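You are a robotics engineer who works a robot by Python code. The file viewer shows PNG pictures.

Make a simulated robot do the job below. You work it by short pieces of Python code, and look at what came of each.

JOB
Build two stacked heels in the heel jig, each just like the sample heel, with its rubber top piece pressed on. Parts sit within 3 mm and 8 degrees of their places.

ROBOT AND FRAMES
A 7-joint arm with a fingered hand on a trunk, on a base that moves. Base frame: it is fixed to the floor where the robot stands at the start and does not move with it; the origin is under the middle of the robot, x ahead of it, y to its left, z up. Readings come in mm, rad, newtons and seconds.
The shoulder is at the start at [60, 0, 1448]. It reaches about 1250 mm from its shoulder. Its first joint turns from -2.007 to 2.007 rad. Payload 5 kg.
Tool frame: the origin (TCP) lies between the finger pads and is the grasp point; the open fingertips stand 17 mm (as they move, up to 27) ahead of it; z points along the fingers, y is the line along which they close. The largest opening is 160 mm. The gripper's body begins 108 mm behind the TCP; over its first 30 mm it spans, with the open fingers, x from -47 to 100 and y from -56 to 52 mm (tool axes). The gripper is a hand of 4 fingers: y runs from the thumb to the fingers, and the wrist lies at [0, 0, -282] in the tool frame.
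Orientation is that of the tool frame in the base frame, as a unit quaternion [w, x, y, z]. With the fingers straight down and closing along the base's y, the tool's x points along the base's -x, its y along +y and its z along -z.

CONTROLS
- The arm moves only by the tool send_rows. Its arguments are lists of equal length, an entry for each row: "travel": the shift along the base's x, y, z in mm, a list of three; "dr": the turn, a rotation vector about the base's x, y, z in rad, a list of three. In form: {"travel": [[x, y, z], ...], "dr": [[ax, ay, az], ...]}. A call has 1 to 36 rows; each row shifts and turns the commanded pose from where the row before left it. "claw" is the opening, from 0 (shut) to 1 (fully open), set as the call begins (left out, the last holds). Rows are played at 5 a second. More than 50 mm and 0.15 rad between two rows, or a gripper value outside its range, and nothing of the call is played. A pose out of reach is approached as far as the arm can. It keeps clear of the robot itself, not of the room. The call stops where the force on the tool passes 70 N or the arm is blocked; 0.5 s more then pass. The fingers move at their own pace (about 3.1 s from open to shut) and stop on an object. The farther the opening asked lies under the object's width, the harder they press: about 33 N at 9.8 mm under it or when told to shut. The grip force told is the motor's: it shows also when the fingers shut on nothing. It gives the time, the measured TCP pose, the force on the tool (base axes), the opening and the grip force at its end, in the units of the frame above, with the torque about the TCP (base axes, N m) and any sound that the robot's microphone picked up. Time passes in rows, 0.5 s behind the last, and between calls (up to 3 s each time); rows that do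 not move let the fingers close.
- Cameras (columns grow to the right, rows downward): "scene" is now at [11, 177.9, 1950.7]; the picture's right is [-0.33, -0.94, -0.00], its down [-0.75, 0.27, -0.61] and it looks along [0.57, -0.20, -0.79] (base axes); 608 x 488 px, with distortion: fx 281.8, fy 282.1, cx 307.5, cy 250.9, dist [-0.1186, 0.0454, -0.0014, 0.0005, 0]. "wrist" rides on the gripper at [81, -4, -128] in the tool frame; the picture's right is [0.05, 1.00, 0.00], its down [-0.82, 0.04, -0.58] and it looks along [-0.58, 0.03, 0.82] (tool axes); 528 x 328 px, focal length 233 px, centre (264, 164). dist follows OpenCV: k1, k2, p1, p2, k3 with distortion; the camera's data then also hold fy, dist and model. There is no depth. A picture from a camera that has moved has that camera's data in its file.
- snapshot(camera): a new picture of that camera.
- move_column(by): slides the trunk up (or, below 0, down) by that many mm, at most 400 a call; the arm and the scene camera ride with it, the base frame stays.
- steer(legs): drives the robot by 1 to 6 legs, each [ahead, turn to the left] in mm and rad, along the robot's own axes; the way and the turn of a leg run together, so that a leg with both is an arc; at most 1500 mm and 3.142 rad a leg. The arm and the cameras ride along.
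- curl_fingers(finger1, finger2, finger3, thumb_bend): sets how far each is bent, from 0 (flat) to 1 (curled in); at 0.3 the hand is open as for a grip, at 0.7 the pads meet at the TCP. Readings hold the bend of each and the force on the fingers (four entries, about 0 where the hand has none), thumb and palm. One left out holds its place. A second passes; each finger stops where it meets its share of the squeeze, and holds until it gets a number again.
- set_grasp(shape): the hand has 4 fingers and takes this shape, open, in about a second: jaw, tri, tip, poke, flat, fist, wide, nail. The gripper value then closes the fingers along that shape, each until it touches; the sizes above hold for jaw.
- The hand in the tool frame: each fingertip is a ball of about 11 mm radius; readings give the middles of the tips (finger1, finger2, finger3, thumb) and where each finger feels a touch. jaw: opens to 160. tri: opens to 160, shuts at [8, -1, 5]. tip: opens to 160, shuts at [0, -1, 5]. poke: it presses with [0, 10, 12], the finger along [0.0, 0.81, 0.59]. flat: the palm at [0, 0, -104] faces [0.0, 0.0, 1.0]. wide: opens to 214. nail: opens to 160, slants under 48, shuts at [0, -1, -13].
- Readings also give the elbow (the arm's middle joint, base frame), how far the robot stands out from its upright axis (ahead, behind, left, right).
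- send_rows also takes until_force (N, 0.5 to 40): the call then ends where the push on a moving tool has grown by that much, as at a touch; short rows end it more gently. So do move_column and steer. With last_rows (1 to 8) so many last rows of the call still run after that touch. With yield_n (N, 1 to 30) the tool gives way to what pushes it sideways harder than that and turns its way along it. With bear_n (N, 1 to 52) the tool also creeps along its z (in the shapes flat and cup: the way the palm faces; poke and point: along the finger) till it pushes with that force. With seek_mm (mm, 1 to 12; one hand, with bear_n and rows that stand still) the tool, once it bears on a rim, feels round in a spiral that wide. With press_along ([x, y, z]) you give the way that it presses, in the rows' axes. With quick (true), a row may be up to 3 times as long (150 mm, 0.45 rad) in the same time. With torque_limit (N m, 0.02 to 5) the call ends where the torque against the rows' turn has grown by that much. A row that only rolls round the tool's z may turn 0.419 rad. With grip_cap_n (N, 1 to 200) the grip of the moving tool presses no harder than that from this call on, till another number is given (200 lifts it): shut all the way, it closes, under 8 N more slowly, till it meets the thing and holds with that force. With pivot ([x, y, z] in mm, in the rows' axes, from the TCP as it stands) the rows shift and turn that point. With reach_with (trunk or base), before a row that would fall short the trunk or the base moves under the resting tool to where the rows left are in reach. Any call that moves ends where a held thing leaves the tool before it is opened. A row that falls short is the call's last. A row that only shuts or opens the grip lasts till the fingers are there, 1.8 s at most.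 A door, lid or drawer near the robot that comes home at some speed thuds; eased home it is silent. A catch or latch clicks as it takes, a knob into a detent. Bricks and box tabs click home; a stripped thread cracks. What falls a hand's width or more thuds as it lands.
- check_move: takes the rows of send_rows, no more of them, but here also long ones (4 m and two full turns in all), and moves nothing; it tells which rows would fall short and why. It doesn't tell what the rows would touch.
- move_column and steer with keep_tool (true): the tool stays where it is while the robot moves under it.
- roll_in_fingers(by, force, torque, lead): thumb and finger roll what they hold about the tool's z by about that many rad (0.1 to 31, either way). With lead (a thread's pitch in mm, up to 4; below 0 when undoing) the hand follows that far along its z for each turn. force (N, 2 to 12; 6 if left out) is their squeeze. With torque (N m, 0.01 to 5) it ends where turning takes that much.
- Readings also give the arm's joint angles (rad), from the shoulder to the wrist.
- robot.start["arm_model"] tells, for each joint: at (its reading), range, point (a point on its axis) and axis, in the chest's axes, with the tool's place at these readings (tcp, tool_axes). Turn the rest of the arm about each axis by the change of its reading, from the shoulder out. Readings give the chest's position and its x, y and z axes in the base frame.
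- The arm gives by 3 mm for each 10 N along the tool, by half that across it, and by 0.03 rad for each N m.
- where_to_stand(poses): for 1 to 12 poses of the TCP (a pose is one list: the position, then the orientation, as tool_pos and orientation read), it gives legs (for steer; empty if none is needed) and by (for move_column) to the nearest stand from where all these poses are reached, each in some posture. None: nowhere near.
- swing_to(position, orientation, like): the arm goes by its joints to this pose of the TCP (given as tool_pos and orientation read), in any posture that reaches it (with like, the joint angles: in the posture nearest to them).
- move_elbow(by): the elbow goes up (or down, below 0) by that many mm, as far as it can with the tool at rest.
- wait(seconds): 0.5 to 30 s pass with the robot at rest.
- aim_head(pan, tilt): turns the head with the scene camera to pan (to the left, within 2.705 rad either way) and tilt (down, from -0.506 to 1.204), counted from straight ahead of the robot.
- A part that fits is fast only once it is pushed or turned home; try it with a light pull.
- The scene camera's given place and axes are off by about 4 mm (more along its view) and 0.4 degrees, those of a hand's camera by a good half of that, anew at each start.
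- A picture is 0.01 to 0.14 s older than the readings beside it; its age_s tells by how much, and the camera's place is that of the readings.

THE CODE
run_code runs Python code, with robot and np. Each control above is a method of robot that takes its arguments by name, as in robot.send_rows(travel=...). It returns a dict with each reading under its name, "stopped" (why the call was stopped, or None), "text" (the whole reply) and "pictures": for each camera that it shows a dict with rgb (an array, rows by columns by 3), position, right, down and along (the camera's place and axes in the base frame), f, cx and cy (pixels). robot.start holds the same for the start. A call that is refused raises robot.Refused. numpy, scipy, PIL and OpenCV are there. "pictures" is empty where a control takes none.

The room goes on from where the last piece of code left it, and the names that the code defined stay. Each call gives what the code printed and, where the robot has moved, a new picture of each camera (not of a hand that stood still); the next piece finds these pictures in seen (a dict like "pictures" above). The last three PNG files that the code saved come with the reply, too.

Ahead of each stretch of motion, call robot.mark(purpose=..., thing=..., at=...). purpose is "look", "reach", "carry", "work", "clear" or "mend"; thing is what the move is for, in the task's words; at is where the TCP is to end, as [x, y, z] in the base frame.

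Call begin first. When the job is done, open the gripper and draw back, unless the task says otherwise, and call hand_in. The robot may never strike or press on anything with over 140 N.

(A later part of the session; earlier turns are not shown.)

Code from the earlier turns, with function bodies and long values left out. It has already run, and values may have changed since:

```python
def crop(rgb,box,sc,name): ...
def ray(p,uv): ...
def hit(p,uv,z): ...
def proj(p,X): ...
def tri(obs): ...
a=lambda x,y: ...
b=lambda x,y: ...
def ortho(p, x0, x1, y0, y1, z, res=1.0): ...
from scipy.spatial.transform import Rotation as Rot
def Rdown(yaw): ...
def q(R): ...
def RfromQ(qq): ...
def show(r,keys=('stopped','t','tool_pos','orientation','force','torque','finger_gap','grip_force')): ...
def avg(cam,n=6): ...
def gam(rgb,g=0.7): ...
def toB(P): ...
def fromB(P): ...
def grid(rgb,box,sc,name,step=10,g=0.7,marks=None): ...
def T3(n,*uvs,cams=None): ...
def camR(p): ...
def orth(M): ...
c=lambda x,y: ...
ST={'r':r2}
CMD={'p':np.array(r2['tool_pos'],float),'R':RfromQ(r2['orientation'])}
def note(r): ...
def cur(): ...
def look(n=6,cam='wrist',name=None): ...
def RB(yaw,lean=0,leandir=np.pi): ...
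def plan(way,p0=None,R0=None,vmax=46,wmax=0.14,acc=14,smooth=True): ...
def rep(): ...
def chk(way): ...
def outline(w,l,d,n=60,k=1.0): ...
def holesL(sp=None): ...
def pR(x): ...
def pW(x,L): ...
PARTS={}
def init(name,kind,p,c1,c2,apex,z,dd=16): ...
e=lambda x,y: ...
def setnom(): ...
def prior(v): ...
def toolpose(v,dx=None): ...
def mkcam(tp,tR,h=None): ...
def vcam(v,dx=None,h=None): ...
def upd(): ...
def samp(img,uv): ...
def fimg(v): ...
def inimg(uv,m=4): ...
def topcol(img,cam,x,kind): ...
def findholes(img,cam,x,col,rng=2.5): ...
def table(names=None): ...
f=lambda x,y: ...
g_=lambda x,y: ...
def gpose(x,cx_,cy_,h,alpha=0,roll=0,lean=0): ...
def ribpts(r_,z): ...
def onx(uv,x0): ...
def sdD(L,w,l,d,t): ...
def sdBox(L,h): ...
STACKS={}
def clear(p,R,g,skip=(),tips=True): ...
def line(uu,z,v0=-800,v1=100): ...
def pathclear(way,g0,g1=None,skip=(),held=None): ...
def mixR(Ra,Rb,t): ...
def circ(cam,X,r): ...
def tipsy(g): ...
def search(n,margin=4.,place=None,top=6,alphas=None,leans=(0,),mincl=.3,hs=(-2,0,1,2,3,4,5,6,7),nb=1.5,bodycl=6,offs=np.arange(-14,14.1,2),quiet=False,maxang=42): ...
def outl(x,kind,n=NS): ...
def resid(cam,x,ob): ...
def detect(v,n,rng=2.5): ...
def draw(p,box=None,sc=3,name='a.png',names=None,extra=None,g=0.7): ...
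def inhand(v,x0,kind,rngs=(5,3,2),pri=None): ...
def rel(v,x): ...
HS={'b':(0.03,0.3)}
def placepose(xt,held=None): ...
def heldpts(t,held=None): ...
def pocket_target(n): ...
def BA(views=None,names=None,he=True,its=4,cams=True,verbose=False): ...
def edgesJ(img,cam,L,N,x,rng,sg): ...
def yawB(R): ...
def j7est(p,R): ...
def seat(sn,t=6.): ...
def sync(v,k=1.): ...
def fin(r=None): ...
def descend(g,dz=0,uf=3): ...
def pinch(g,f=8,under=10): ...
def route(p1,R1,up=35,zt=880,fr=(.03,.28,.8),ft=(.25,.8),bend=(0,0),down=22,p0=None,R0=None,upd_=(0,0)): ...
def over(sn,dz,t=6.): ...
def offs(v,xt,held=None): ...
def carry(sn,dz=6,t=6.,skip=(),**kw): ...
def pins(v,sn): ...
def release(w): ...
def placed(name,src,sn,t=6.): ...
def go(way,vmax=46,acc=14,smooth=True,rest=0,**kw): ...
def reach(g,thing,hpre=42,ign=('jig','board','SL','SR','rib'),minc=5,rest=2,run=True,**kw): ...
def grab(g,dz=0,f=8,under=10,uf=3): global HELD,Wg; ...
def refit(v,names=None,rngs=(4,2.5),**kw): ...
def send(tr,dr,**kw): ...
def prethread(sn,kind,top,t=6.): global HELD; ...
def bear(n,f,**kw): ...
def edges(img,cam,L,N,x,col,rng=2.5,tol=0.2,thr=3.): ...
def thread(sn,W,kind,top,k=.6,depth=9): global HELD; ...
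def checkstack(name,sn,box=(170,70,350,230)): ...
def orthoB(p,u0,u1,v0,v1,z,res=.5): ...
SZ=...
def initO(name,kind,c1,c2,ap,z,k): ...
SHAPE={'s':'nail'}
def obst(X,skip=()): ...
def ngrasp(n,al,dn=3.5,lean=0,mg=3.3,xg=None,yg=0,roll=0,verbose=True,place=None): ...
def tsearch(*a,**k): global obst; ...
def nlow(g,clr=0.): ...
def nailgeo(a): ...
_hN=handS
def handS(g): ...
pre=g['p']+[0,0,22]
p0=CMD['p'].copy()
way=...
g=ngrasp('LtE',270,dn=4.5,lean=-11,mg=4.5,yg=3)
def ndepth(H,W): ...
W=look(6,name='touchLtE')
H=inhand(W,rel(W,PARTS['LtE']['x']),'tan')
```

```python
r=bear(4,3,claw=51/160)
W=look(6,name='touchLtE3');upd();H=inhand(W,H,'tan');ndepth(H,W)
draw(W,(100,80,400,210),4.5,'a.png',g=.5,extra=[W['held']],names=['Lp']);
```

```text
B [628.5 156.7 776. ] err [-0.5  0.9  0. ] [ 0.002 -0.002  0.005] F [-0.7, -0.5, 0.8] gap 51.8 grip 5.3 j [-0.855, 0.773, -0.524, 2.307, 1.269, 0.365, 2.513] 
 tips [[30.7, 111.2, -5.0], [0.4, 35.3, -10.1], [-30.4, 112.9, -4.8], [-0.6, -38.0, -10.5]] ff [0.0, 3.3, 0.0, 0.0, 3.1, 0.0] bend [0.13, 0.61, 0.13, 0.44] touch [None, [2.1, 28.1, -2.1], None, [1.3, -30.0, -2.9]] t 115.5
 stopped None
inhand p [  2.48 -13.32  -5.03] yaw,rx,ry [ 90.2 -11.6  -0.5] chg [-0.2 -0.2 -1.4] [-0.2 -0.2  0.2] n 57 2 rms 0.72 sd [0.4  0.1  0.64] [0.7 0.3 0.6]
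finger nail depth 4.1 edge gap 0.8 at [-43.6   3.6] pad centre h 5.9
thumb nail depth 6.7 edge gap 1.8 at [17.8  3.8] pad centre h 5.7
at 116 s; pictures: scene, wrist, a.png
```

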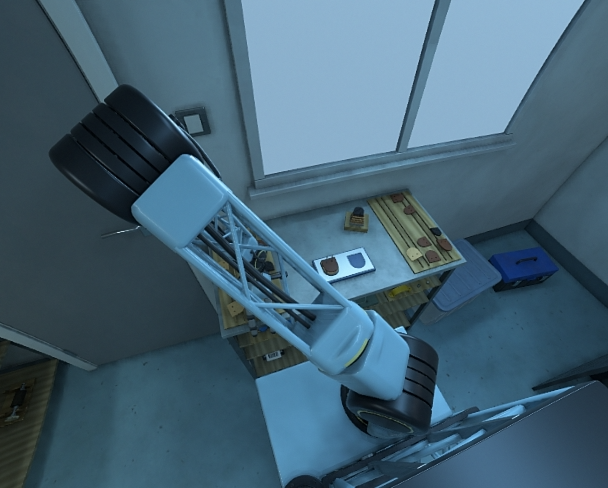

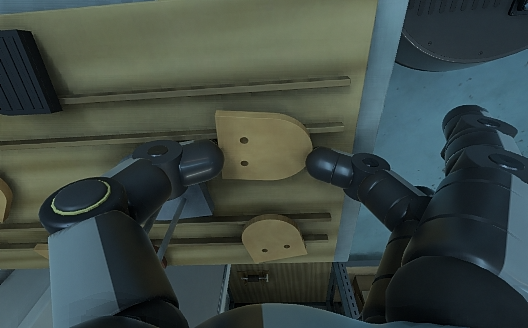

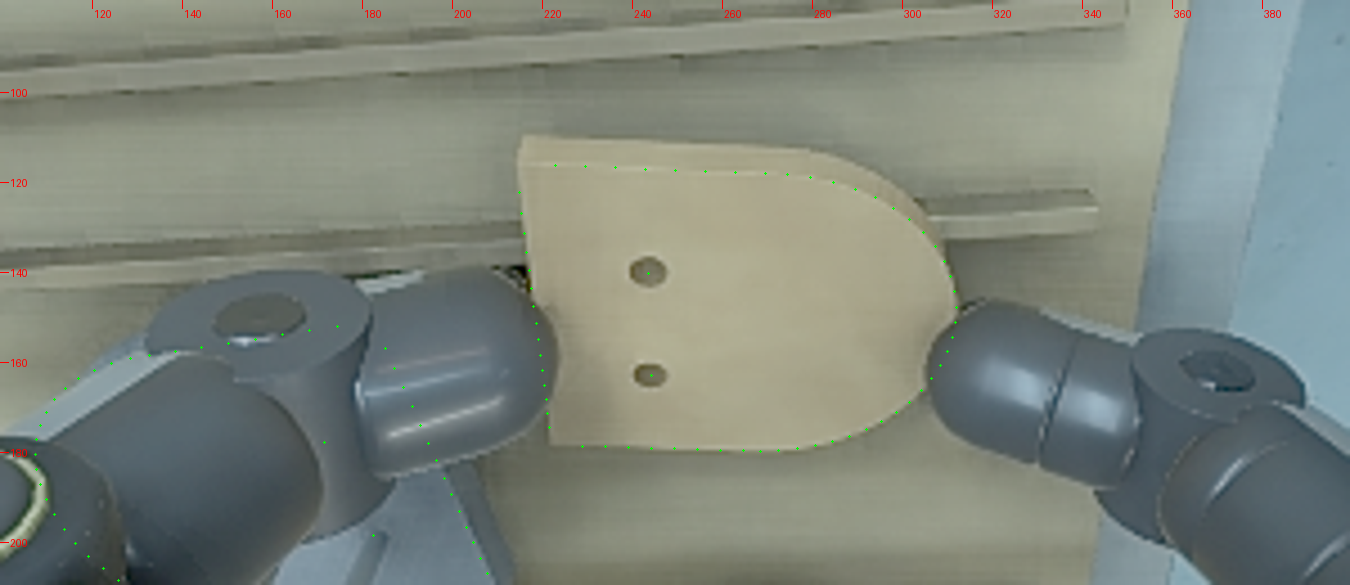

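```python
r=send([[0,0,0]]*2,np.zeros((2,3)),claw=40/160,grip_cap_n=7);rep();fin()
PARTS['LtE']['on']=False
robot.mark(purpose="carry",thing="third tan lift onto the pins of the left heel",at=fromB([680,-127,800]).tolist())
r=go([(CMD['p']+fromB([-3,0,18]),CMD['R'])],vmax=7,acc=4);fin()
W=look(6,name='upLtE');refit(W,names=['LtF'],rngs=(3,));HELD=inhand(W,H,'tan');ndepth(HELD,W);sync(W,0)
draw(W,(100,80,400,210),4.5,'a.png',g=.5,extra=[W['held']],names=['Lp']);
```

```text
B [628.7 156.7 777.7] err [-0.3  0.9  1.7] [ 0.002 -0.002  0.005] F [-0.9, 0.1, 2.2] gap 50.4 grip 4.4 j [-0.857, 0.771, -0.524, 2.307, 1.267, 0.367, 2.517] 
 tips [[30.3, 105.9, -0.5], [-0.4, 33.9, -10.1], [-29.6, 105.3, -1.4], [0.1, -37.2, -12.4]] ff [0.0, 3.4, 0.0, 0.0, 3.4, 0.0] bend [0.18, 0.62, 0.18, 0.46] touch [None, [4.4, 29.1, -1.4], None, [2.1, -29.9, -2.0]] t 116.2
B [624.7 155.6 794.2] err [-1.3 -0.2  0.2] [ 0.005 -0.002  0.005] F [0.6, 0.3, -0.1] gap 50.3 grip 6.7 j [-0.892, 0.74, -0.564, 2.323, 1.215, 0.387, 2.564] 
 tips [[30.3, 95.3, 3.9], [-0.4, 33.9, -10.1], [-30.2, 96.9, 3.7], [0.1, -37.2, -12.4]] ff [0.2, 5.0, 0.0, 0.0, 5.0, 0.1] bend [0.26, 0.62, 0.25, 0.46] touch [None, [5.9, 28.5, -0.1], None, [1.2, -30.1, 1.1]] t 117.4
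{'LtF': (84, 2, 0.25)} HE [ 1.0726 -1.3606 -1.6488  0.0004  0.0034  0.0016 -0.4853]
inhand p [  2.9  -13.42  -4.62] yaw,rx,ry [ 90.  -12.7  -0.5] chg [ 0.4 -0.1  0.4] [-1.   0.  -0.3] n 53 2 rms 0.58 sd [0.28 0.07 0.46] [0.4 0.3 0.5]
finger nail depth 3.3 edge gap -0.9 at [-41.8   3.8] pad centre h 6.5
thumb nail depth 3.7 edge gap 0.3 at [16.3  3.8] pad centre h 8.0
true-cmd [-0.18 -0.9  -0.2 ] [ 0.0028 -0.0012  0.0042]
at 117 s; pictures: scene, wrist, a.png
```

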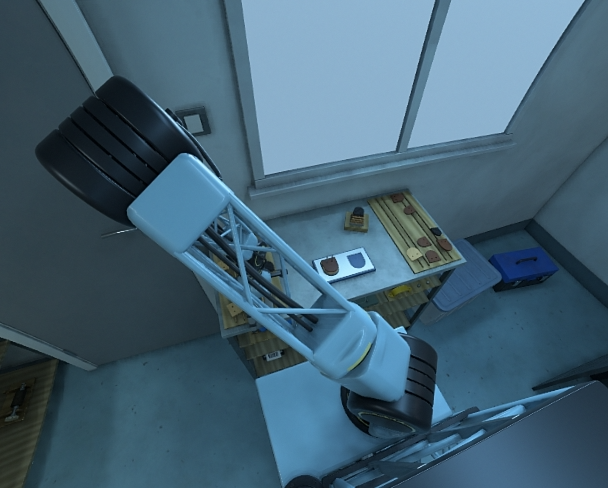

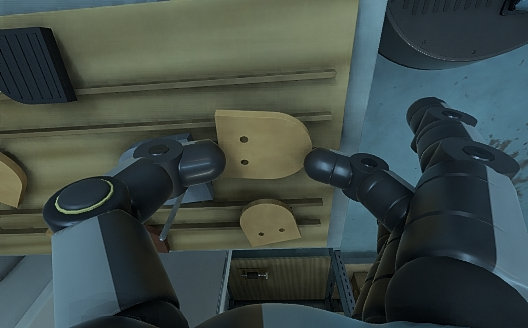

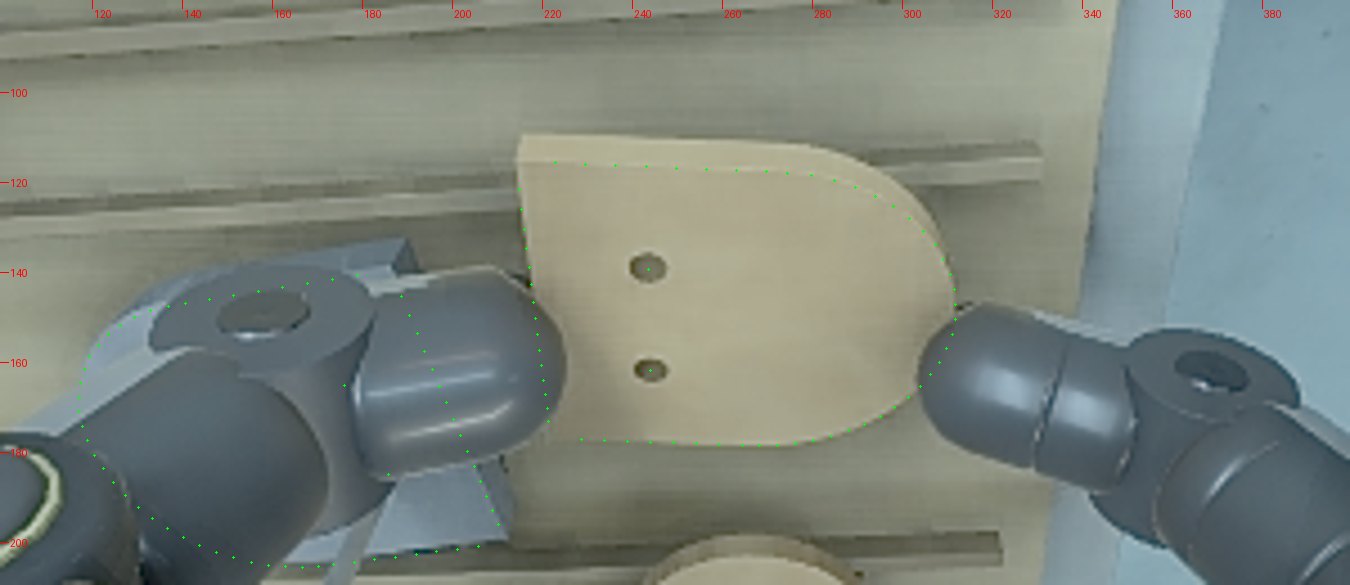

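```python
CMD['p']=CMD['p']+fromB([0,-.4,0])
way,pc=carry('SL',up=30,upd_=(-3,-14),zt=868,down=14,ft=(.35,.8))
if pc[0][1][0]>1:
    r=go(way,vmax=36,acc=10,rest=2);fin()
    W=prethread('SL','tan',['L2']);ndepth(HELD,W)
```

```text
j7 1.34 -> 1.95 turn 6
[('Lp', (4.6, 0.0)), ('rib', (12.7, 0.0)), ('SL', (14.8, 1.0)), ('board', (16.8, 0.0))] 10
B [ 680.5 -120.6  845.4] err [-0.3  2.  -0.6] [-0.001  0.001 -0.003] F [-0.2, 0.2, 0.3] gap 50.3 grip 7.0 j [-0.223, 0.71, -0.653, 2.204, 1.052, 0.73, 1.929] 
 tips [[30.3, 95.3, 3.9], [-0.4, 33.9, -10.1], [-30.4, 94.7, 4.9], [0.1, -37.2, -12.4]] ff [0.0, 4.8, 0.0, 0.0, 4.8, 0.0] bend [0.27, 0.62, 0.26, 0.46] touch [None, [6.7, 29.0, -0.4], None, [3.1, -30.1, 1.0]] t 120.4
inhand p [  2.73 -13.48  -4.14] yaw,rx,ry [ 90.3 -12.   -0.7] chg [-0.2 -0.1  0.5] [ 0.7 -0.2  0.3] n 59 2 rms 0.38 sd [0.28 0.07 0.46] [0.4 0.3 0.4]
{'J': (30, 0, 0.14), 'L2': (51, 1, 0.74)} HE [ 1.0648 -1.3653 -1.6491  0.0004  0.0034  0.0015 -0.4955]
part vs target [0.4  1.34 4.23] rot(part axes) [ 0.65 -0.1   0.1 ]
true-cmd [ 0.35  1.11 -1.32] [-0.0012  0.0012 -0.0036]
finger nail depth 2.8 edge gap -0.8 at [-41.9   3.7] pad centre h 7.1
thumb nail depth 3.4 edge gap 0.3 at [16.3  3.4] pad centre h 8.3
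at 120 s; pictures: scene, wrist, a.png
```

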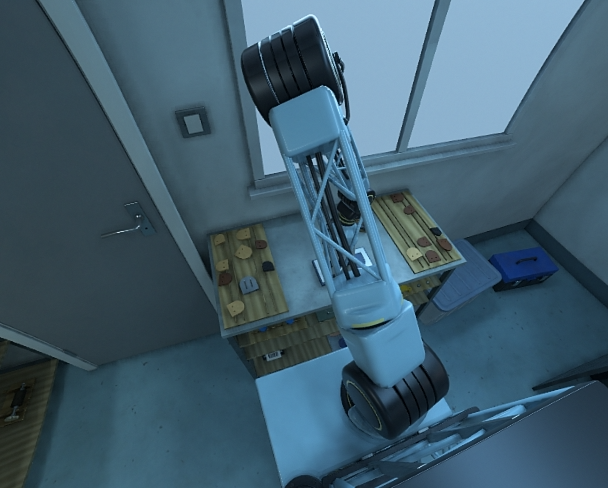

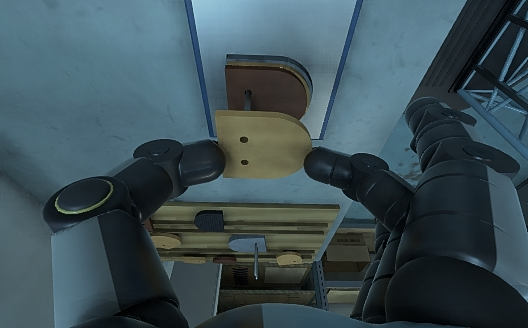

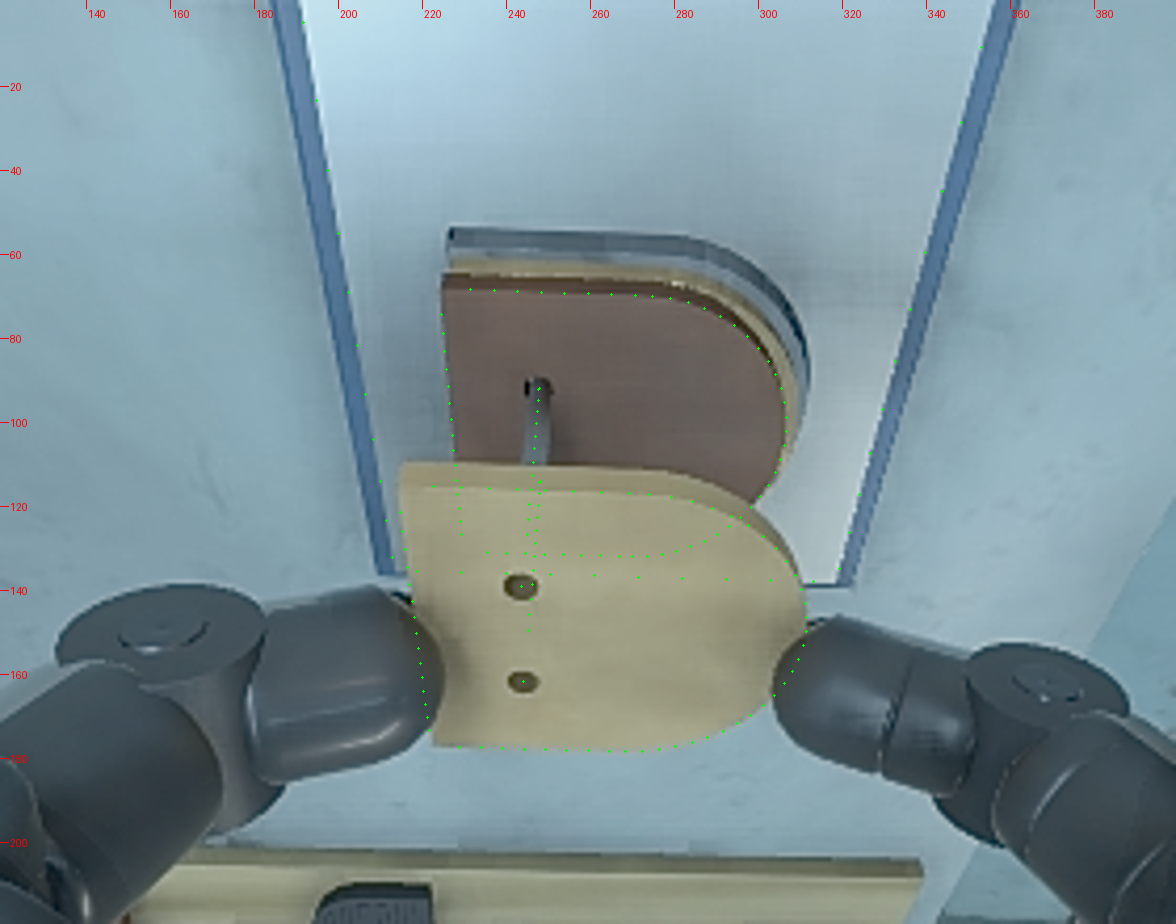

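```python
W=thread('SL',W,'tan',['L2'],k=.7)
```

```text
true-cmd [ 0.35  1.11 -1.32] [-0.0012  0.0012 -0.0036]
B [ 680.3 -122.9  832.5] err [-0.4 -0.   1.1] [0.003 0.002 0.002] F [-0.1, 0.0, 0.1] gap 50.3 grip 6.5 j [-0.215, 0.731, -0.639, 2.203, 1.07, 0.712, 1.915] 
 tips [[30.3, 95.3, 3.9], [-0.4, 33.9, -10.1], [-30.4, 94.7, 4.9], [0.1, -37.2, -12.4]] ff [0.1, 4.9, 0.0, 0.0, 4.9, 0.1] bend [0.27, 0.62, 0.26, 0.46] touch [None, [6.0, 29.8, 0.3], None, [3.3, -30.4, 1.1]] t 122.0
inhand p [  2.7  -13.46  -4.07] yaw,rx,ry [ 90.4 -11.9  -0.5] chg [-0.   0.   0.1] [0.  0.1 0.1] n 59 2 rms 0.36 sd [0.26 0.06 0.44] [0.4 0.3 0.4]
{'J': (30, 0, 0.17)} HE [ 1.0575 -1.3767 -1.649   0.0005  0.0034  0.0015 -0.5005]
part vs target [ 0.23 -0.43 -7.6 ] rot(part axes) [0.18 0.07 0.11]
true-cmd [ 0.22 -0.44  1.43] [0.0029 0.0019 0.002 ]
at 122 s; pictures: scene, wrist, a.png
```

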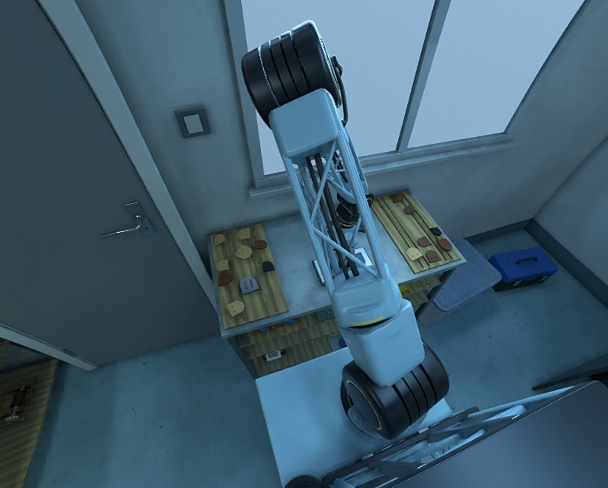

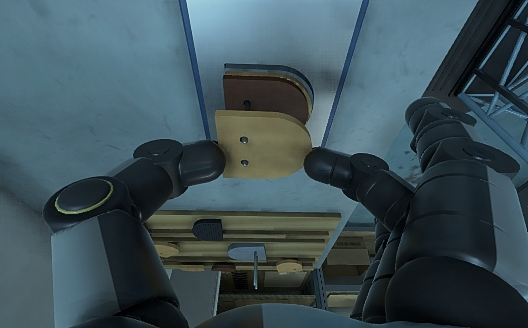

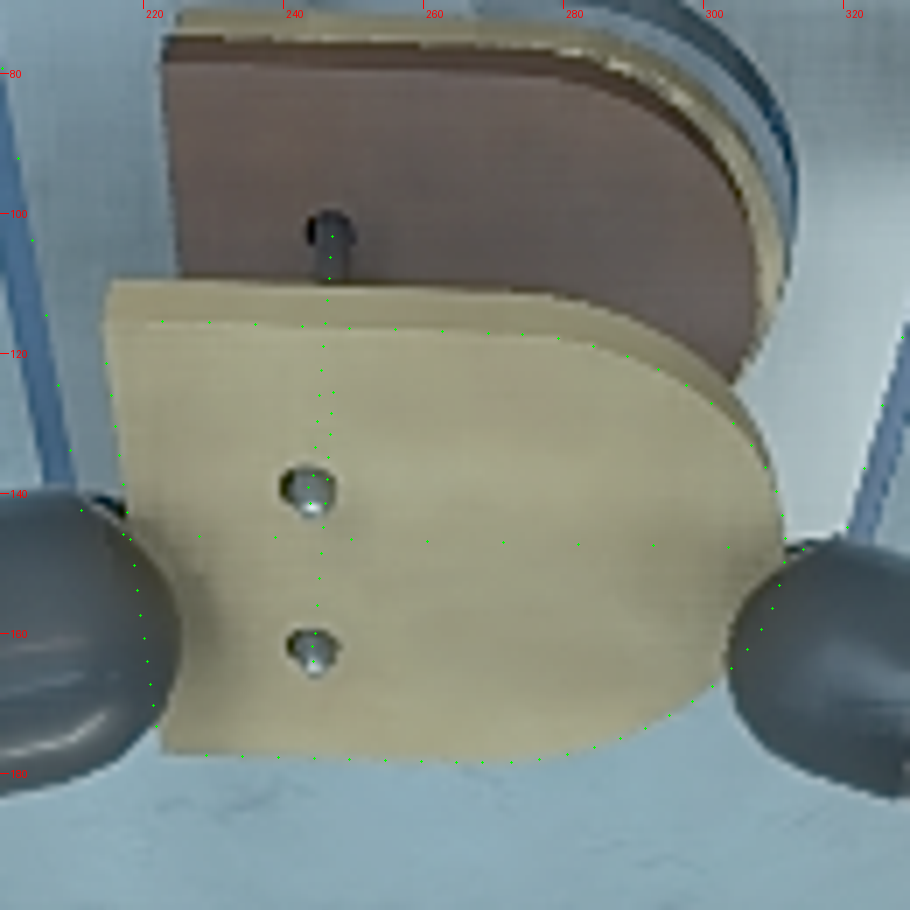

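```python
def seatit(sn,W,name,src,thing,k=.6,dz=1.0,t=6.):
    sync(W,k)
    ps,pRr=placepose(seat(sn,t))
    r=go([(ps+[0,0,dz],pRr)],vmax=4.5,acc=2.5,until_force=3);fin();print('above seat',toB(cur()[0]-ps).round(1))
    robot.mark(purpose="clear",thing=thing,at=(CMD['p']+[0,0,60]).tolist())
    g0=ST['r']['finger_gap']
    if SHAPE['s']=='nail':
        a=g0+8;rise=max(0,nailgeo(a)[2][1]-nailgeo(g0)[2][1])*.6
        r=send([[0,0,rise*.4],[0,0,rise*.6]],np.zeros((2,3)),claw=a/160)
    else:r=send([[0,0,0]],[[0,0,0]],claw=(g0+16)/160)
    rep();fin();placed(name,src,sn,t);W=checkstack(name,sn);STACKS[sn][1]+=t;return W
W=seatit('SL',W,'L3','LtE',"third tan lift on the left heel")
for n,k in dict(Rb1=4,Rb6=4,Rb2=6,Rb5=8,Rt1=5,Rb3=2).items():PARTS[n]['k']=k;PARTS[n].setdefault('pri',{}).update({6:(SZ[k][0],.15),7:(SZ[k][1],.15),8:(16,.15)})
table(['Rb1','Rb2','Rb6'])
for al in(0,90,180,270):ngrasp('Rb1',al,dn=4.5,mg=4,place=seat('SL'))
```

```text
true-cmd [ 0.22 -0.44  1.43] [0.0029 0.0019 0.002 ]
B [ 679.4 -122.9  800.1] err [-1.3  0.  -0.3] [0.003 0.002 0.002] F [0.2, -1.0, -0.9] gap 50.3 grip 7.2 j [-0.173, 0.785, -0.583, 2.196, 1.141, 0.674, 1.85] 
 tips [[30.3, 95.3, 3.9], [-0.4, 33.9, -10.1], [-30.4, 94.7, 4.9], [0.1, -37.2, -12.4]] ff [0.0, 4.8, 0.0, 0.0, 4.8, 0.1] bend [0.27, 0.62, 0.26, 0.46] touch [None, [6.3, 28.9, 1.5], None, [3.4, -29.8, 0.6]] t 124.0
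above seat [-1.3  0.   0.7]
B [ 680.8 -120.7  805.4] err [0.  2.1 0.5] [ 0.003 -0.     0.001] F [0.1, 0.1, -0.2] gap 53.6 grip 0.1 j [-0.188, 0.782, -0.602, 2.197, 1.14, 0.688, 1.854] 
 tips [[29.4, 102.5, 1.4], [0.2, 37.3, -5.4], [-30.0, 102.2, 0.8], [-0.5, -40.2, -8.5]] ff [0.1, 0.1, 0.1, 0.0, 0.0, 0.0] bend [0.21, 0.59, 0.21, 0.49] touch None t 124.9
{'J': (25, 0, 0.27), 'L3': (64, 2, 0.68)} HE [ 1.0609 -1.3654 -1.649   0.0005  0.0034  0.0015 -0.4967]
L3   [ 693.5 -125.8  803.5] yaw -1.9 tilt rx,ry [-0.3 -0. ] wld [53.6 58.9 16. ] sd [0.5  0.15] [0.3 0.4]
seat [ 694.  -127.   802.7]
true-cmd [-0.28  0.99 -0.05] [0.003  0.0008 0.0018]
Rb1  [ 582.9 -533.7  775.8] yaw 175.1 tilt rx,ry [-0.  -0.2] wld [51.5 56.1 15.7] sd [0.26 0.13] [0.2 0.1]
Rb2  [ 668.6 -550.6  775.8] yaw -88.3 tilt rx,ry [-0.1 -0.1] wld [47.4 51.3 15.9] sd [0.24 0.07] [0.1 0.1]
Rb6  [ 939.4 -565.7  779. ] yaw 81.1 tilt rx,ry [-1.4  9.8] wld [51.6 56.4 15.9] sd [0.31 0.23] [0.2 0.2]
Rb1 al 0 lean 0 open 49.8 shut 43.1 B [ 592.8 -534.5  769. ] j7 -2.14 {'nails': (-0.9, 'board'), 'hand': (-7.9, 'rib'), 'idle': (-14.8, 'board'), 'place': (2.3, 'SL'), 'j7place': np.float64(0.26)}
Rb1 al 90 lean 0 open 52.6 shut 47.5 B [ 595.3 -534.7  769.1] j7 2.57 {'nails': (-3.4, 'board'), 'hand': (-4.1, 'Rb2'), 'idle': (-5.7, 'board'), 'place': (0.4, 'SL'), 'j7place': np.float64(-1.31)}
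Rb1 al 180 lean 0 open 49.8 shut 43.1 B [ 592.8 -534.5  769. ] j7 1.00 {'nails': (-0.9, 'board'), 'hand': (-8.3, 'Rt1'), 'idle': (-14.8, 'board'), 'place': (2.3, 'SL'), 'j7place': np.float64(-2.88)}
Rb1 al 270 lean 0 open 52.6 shut 47.5 B [ 595.2 -534.7  769.1] j7 -0.57 {'nails': (-3.6, 'board'), 'hand': (-3.5, 'rib'), 'idle': (-14.7, 'board'), 'place': (-1.0, 'SL'), 'j7place': np.float64(1.84)}
at 125 s; pictures: scene, wrist, a.png
```

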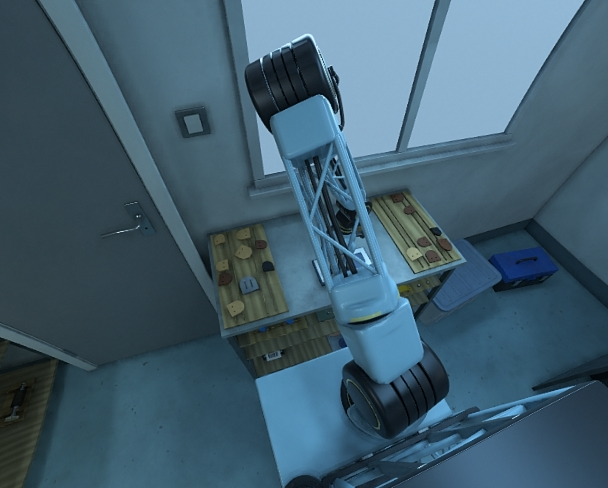

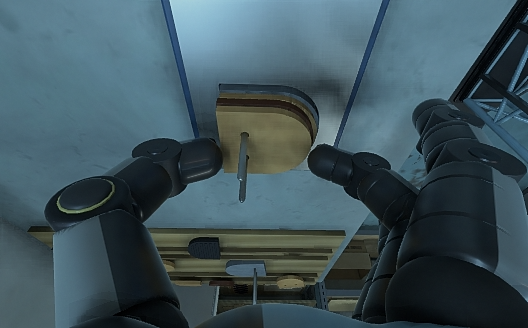

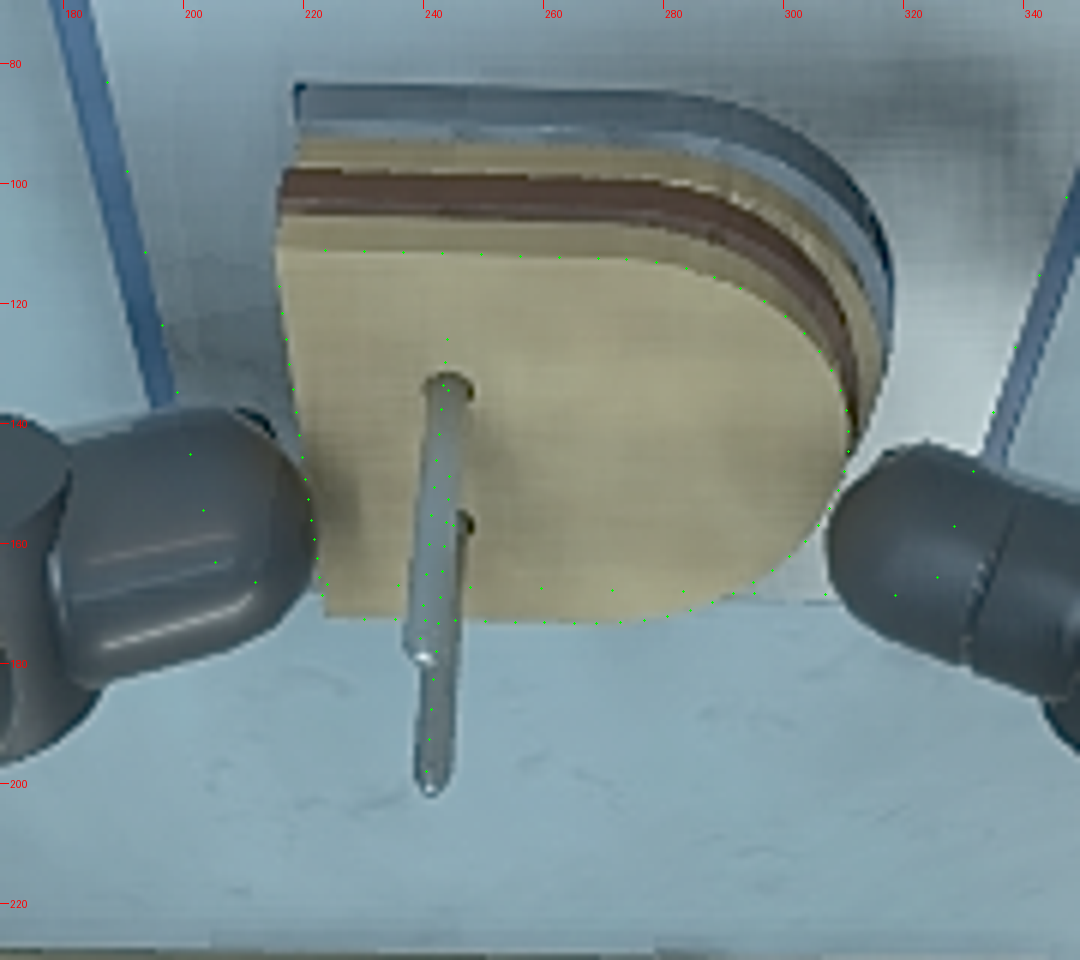

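```python
STACKS['SL'][0][:3]+=fromB([0,.3,0]);ZB=769.7
def nreach(g,thing,hpre=24,ign=('jig','board','SL','SR','rib'),minc=4,rest=2,run=True,**kw):
    kw.setdefault('up',max(30,850-CMD['p'][2]));kw.setdefault('zt',max(872,CMD['p'][2]+kw['up']+10));kw.setdefault('down',26)
    way=route(g['p']+[0,0,hpre],g['R'],**kw);HS['b']=(0.03,);pc=pathclear(way,ST['r']['finger_gap'],g['ao']);HS['b']=(0.03,.22);print(pc,len(plan(way)[0]))
    if min(v[0] for k,v in pc if not(k in ign and v[1]<.05))<minc or not run:print('NOT RUN');return None
    robot.mark(purpose="reach",thing=thing,at=g['p'].tolist())
    r=go(way,claw=g['ao']/160,rest=rest);fin()
    W=look(8,name='pre'+g['n']);old=PARTS[g['n']]['x'].copy();refit(W,rngs=(4,2.5));table([g['n']]);print('moved',(PARTS[g['n']]['x']-old)[:3].round(1));sync(W,0);draw(W,None,2.4,'a.png',g=.6);return W
g=nlow(ngrasp('Rb1',90,dn=4.5,mg=4,roll=-1));g['ao']=53.
W=nreach(g,"fourth lift, brown")
```

```text
Rb1 al 90 lean 0 open 52.6 shut 47.5 B [ 595.2 -534.7  769.1] j7 2.56 {'nails': (-4.2, 'board'), 'hand': (-5.0, 'Rb2'), 'idle': (-4.0, 'board')}
j7 1.95 -> 2.56 turn -2
[('SL', (1.1, 0.0)), ('Rb1', (17.6, 1.0)), ('Rb2', (19.8, 1.0)), ('jig', (20.7, 0.0))] 14
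B [ 594.  -536.9  796.1] err [-1.2 -2.2 -1.2] [0.005 0.004 0.   ] F [-0.6, -0.4, 0.7] gap 52.8 grip 0.1 j [0.36, 0.997, -0.754, 1.81, 0.942, 0.766, 1.597] 
 tips [[29.8, 124.0, -14.2], [0.1, 36.1, -7.7], [-30.5, 123.5, -12.6], [-0.6, -40.0, -9.8]] ff [0.0, 0.1, 0.0, 0.0, 0.0, 0.0] bend [0.02, 0.6, 0.02, 0.42] touch None t 128.2
{'Rb1': (78, 2, 0.79), 'Rt1': (84, 2, 0.63), 'Rb2': (37, 2, 0.3), 'Rb3': (42, 1, 0.5), 'JR': (26, 0, 0.47), 'J': (13, 0, 1.01)} HE [ 1.1233 -1.3785 -1.6489  0.0006  0.0032  0.0014 -0.4567]
Rb1  [ 583.  -533.6  776.1] yaw 175.1 tilt rx,ry [-0.  -0.1] wld [51.4 56.4 16. ] sd [0.23 0.08] [0.1 0.1]
moved [0.1 0.1 0.2]
true-cmd [-1.9  -2.12 -1.23] [ 0.0038  0.0038 -0.0009]
at 128 s; pictures: scene, wrist, a.png
```

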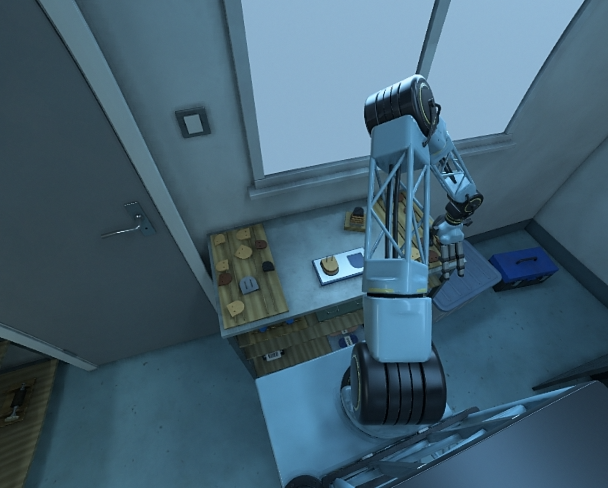

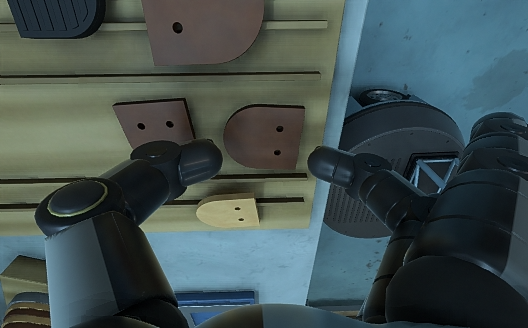

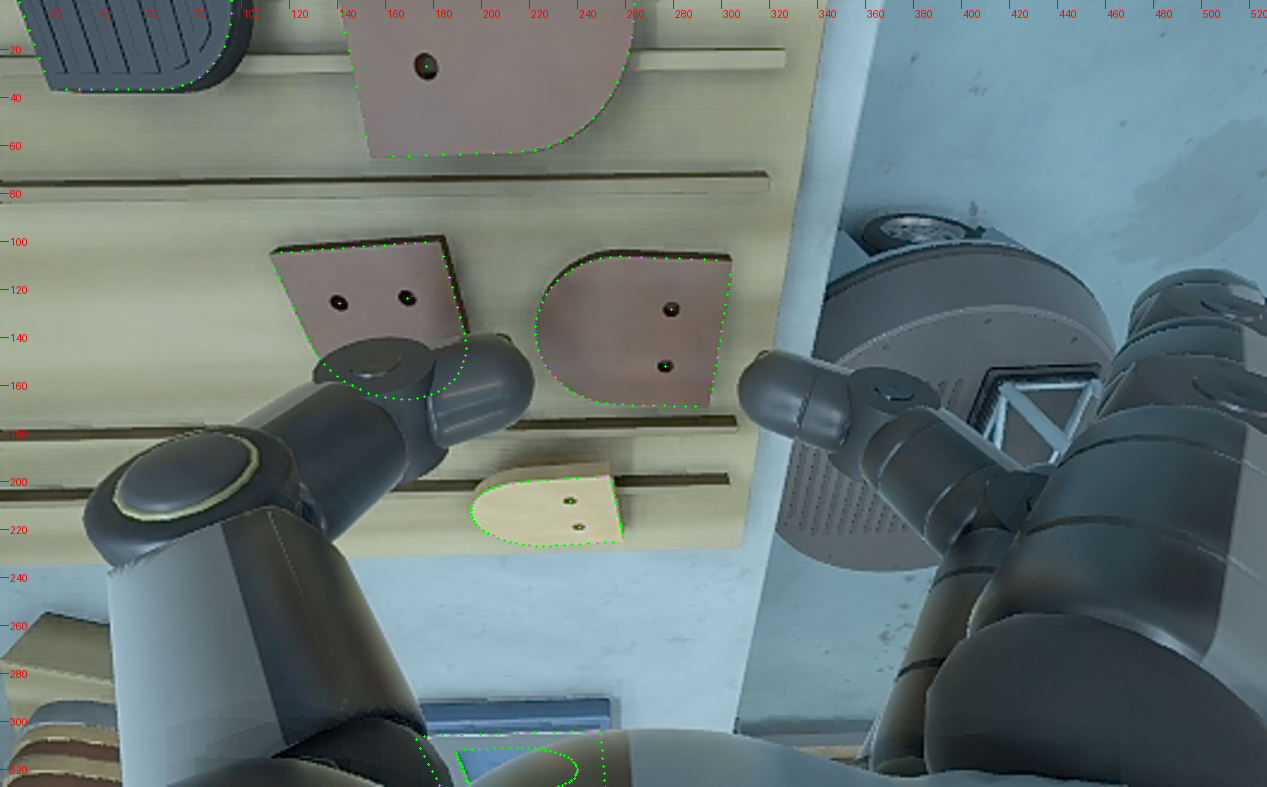

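```python
g=nlow(ngrasp('Rb1',90,dn=4.5,mg=4.3,roll=1.5));sync(W,.6)
r=go([(g['p']-[0,0,2.5],g['R'])],vmax=4,acc=3,until_force=2.5);fin();print('above plan',toB(cur()[0]-g['p']).round(1))
def ncheck(g,H=None,name='touch',box=(100,80,400,210)):
    W=look(6,name=name);upd();H=inhand(W,H or rel(W,PARTS[g['n']]['x']),PARTS[g['n']]['kind']);ndepth(H,W)
    draw(W,box,4.2,'a.png',g=.5,extra=[W['held']],names=['Sr']);return W,H
W,H=ncheck(g)
```

```text
Rb1 al 90 lean 0 open 53.1 shut 47.8 B [ 595.3 -534.6  769.3] j7 2.58 {'nails': (-4.9, 'board'), 'hand': (-4.1, 'board'), 'idle': (-8.3, 'board')}
true-cmd [-1.9  -2.12 -1.23] [ 0.0038  0.0038 -0.0009]
STOPPED stopped in row 7: the force on the tool changed by as much as was asked; the commanded pose now lies on the row's line, as far along as the tool got
B [ 596.5 -533.7  773.5] err [1.3 1.  0.1] [-0.006 -0.004  0.002] F [0.3, 0.5, 1.4] gap 52.7 grip 0.0 j [0.4, 0.998, -0.693, 1.831, 1.016, 0.696, 1.524] 
 tips [[29.8, 124.0, -14.2], [0.1, 36.1, -7.7], [-30.5, 123.5, -12.6], [0.9, -38.6, -9.7]] ff [0.1, 1.7, 0.0, 0.0, 0.1, 0.1] bend [0.02, 0.6, 0.02, 0.42] touch [None, [-2.9, 31.8, 3.7], None, None] t 130.5
above plan [ 1.2  0.9 -0.8]
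inhand p [ 0.24 12.46 -3.14] yaw,rx,ry [-90.1  -0.4  -0.9] chg [-0.3 -1.5  0.1] [-0.1  0.4 -0.1] n 66 2 rms 0.48 sd [0.23 0.08 0.39] [0.3 0.4 0.4]
finger nail depth 6.2 edge gap 3.1 at [19.1 -0.2] pad centre h 4.2
thumb nail depth 5.9 edge gap 4.9 at [-45.4  -0.3] pad centre h 7.3
at 131 s; pictures: scene, wrist, a.png
```

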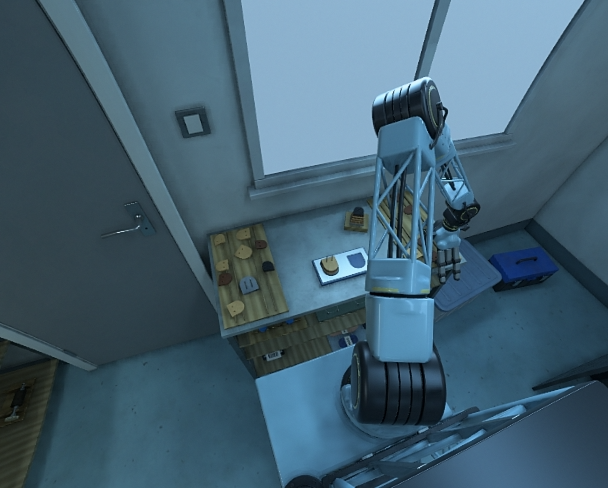

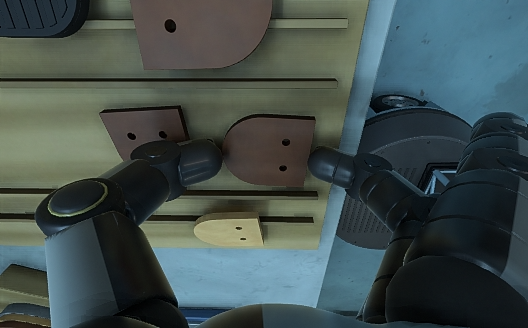

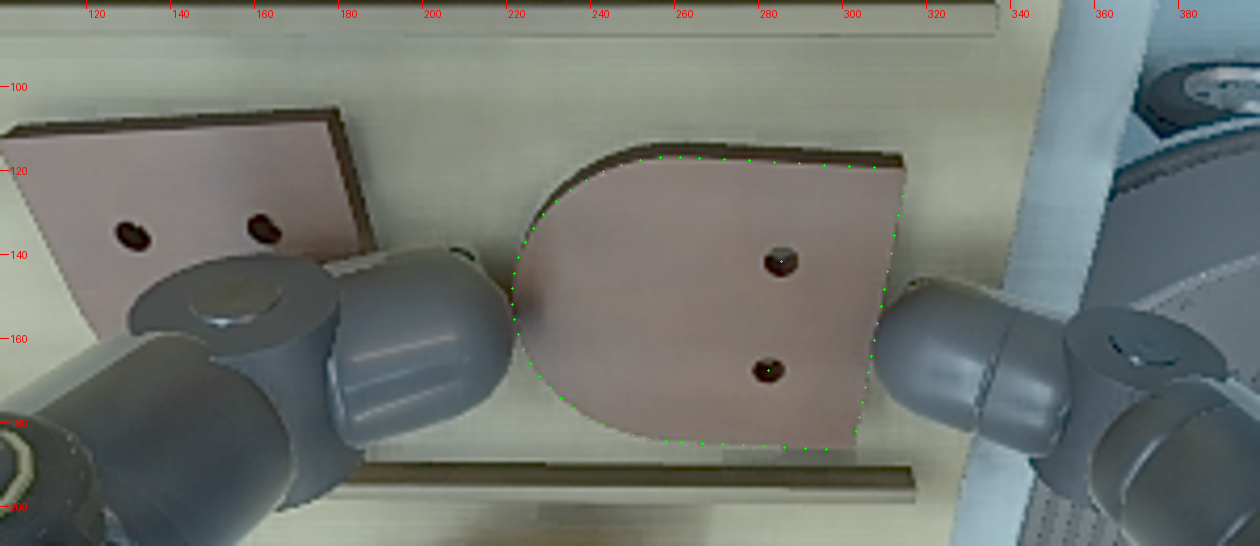

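```python
r=bear(4,4,claw=48.5/160)
r=bear(3,4,claw=38/160,grip_cap_n=7)
W,H=ncheck(g,H,'grip')
```

```text
B [ 597.1 -533.6  773.3] err [1.9 1.2 0. ] [-0.006 -0.004  0.002] F [-0.1, -0.1, 2.8] gap 49.7 grip 3.5 j [0.398, 1.0, -0.691, 1.831, 1.016, 0.695, 1.524] 
 tips [[30.0, 110.2, -3.2], [-0.1, 33.4, -10.2], [-29.1, 110.8, -3.7], [-0.7, -36.8, -12.4]] ff [0.0, 2.7, 0.1, 0.0, 1.2, 0.0] bend [0.14, 0.62, 0.14, 0.46] touch [None, [0.1, 26.6, -3.1], None, [-1.9, -29.3, 0.1]] t 132.0
 stopped None
B [ 596.1 -533.   771.2] err [0.9 1.7 0. ] [-0.006 -0.004  0.002] F [0.3, 0.3, 2.5] gap 46.5 grip 4.7 j [0.4, 1.0, -0.691, 1.831, 1.016, 0.693, 1.524] 
 tips [[30.8, 106.0, -1.3], [-0.2, 33.2, -11.1], [-30.5, 106.0, -2.0], [0.0, -36.8, -13.6]] ff [0.0, 4.8, 0.0, 0.1, 3.5, 0.0] bend [0.18, 0.63, 0.18, 0.46] touch [None, [0.2, 27.1, -3.4], None, [-2.9, -28.6, -1.1]] t 132.9
 stopped None
inhand p [ 0.3  11.29 -4.48] yaw,rx,ry [-89.3  -0.4  -1.2] chg [ 0.1 -1.2 -1.3] [ 0.  -0.3  0.7] n 58 2 rms 0.47 sd [0.27 0.09 0.46] [0.3 0.4 0.4]
finger nail depth 3.2 edge gap -0.3 at [15.6 -0.5] pad centre h 6.2
thumb nail depth 1.2 edge gap -0.7 at [-39.8   0.2] pad centre h 10.1
at 133 s; pictures: scene, wrist, a.png
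```

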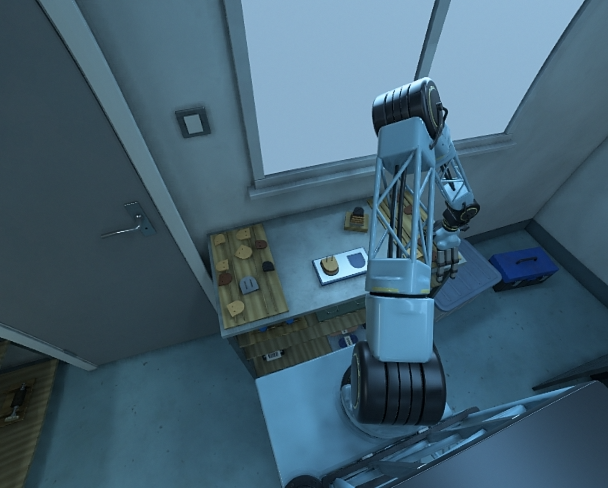

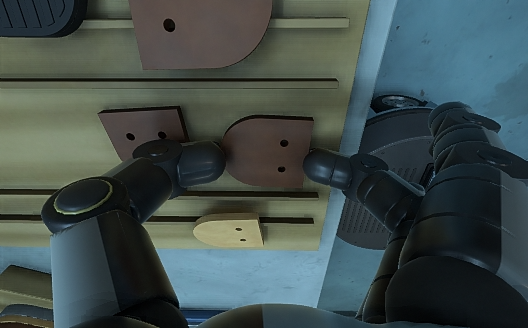

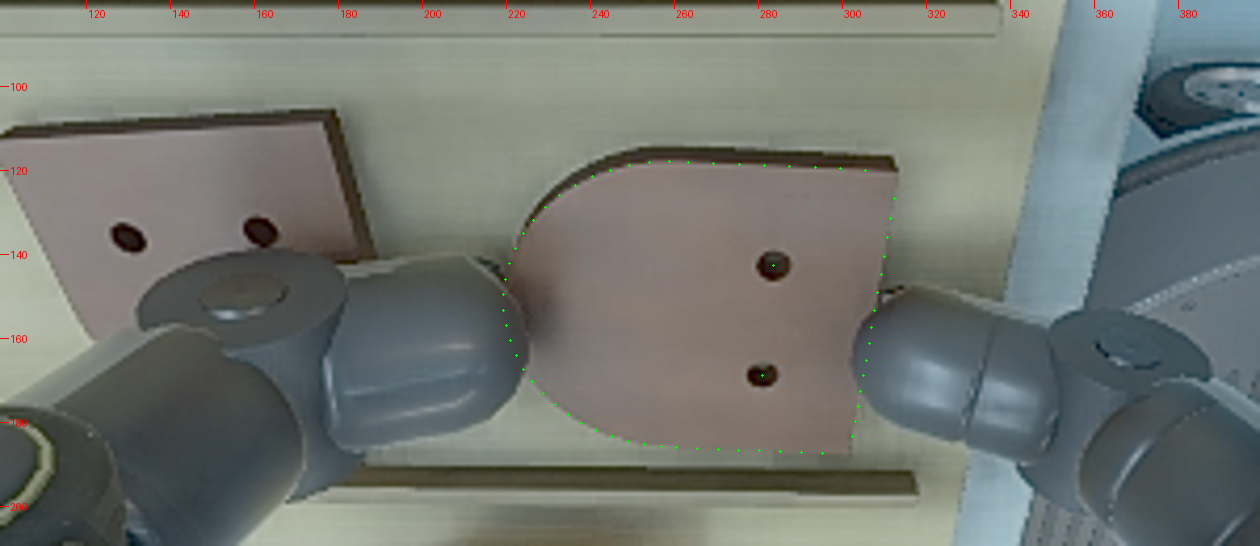

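```python
ax=CMD['R'].apply([1,0,0]);th_=np.radians(-2.5);print('thumb dz',Rot.from_rotvec(ax*th_).apply(CMD['R'].apply([0,-56,0]))[2]-CMD['R'].apply([0,-56,0])[2])
r=note(robot.send_rows(travel=[[0,0,-.4]]*3+[[0,0,0]],dr=[(ax*th_/3).tolist()]*3+[[0,0,0]],bear_n=6));CMD['R']=Rot.from_rotvec(ax*th_)*CMD['R'];CMD['p'][2]=r['tool_pos'][2];rep();fin()
W,H=ncheck(g,H,'grip')
```

```text
thumb dz -2.4432440275328227
B [ 595.7 -533.2  770.9] err [0.5 1.5 0. ] [ 0.    -0.012 -0.003] F [-0.4, 0.1, 4.9] gap 49.4 grip 4.9 j [0.377, 1.021, -0.716, 1.81, 0.979, 0.723, 1.574] 
 tips [[30.8, 106.0, -1.3], [-0.1, 33.8, -10.8], [-30.5, 106.0, -2.0], [0.0, -36.8, -13.6]] ff [0.0, 4.0, 0.0, 0.0, 4.9, 0.0] bend [0.18, 0.62, 0.18, 0.45] touch [None, [0.8, 28.5, -3.5], None, [-2.3, -30.9, -2.9]] t 133.9
inhand p [ 0.35 12.13 -4.54] yaw,rx,ry [-89.2  -0.3   0.8] chg [ 0.   0.8 -0.1] [0.1 2.  0.1] n 60 2 rms 0.57 sd [0.27 0.08 0.43] [0.3 0.5 0.4]
finger nail depth 3.3 edge gap -0.1 at [15.9 -0.5] pad centre h 6.6
thumb nail depth 3.3 edge gap 0.6 at [-41.1   0.2] pad centre h 8.4
at 134 s; pictures: scene, wrist, a.png
```

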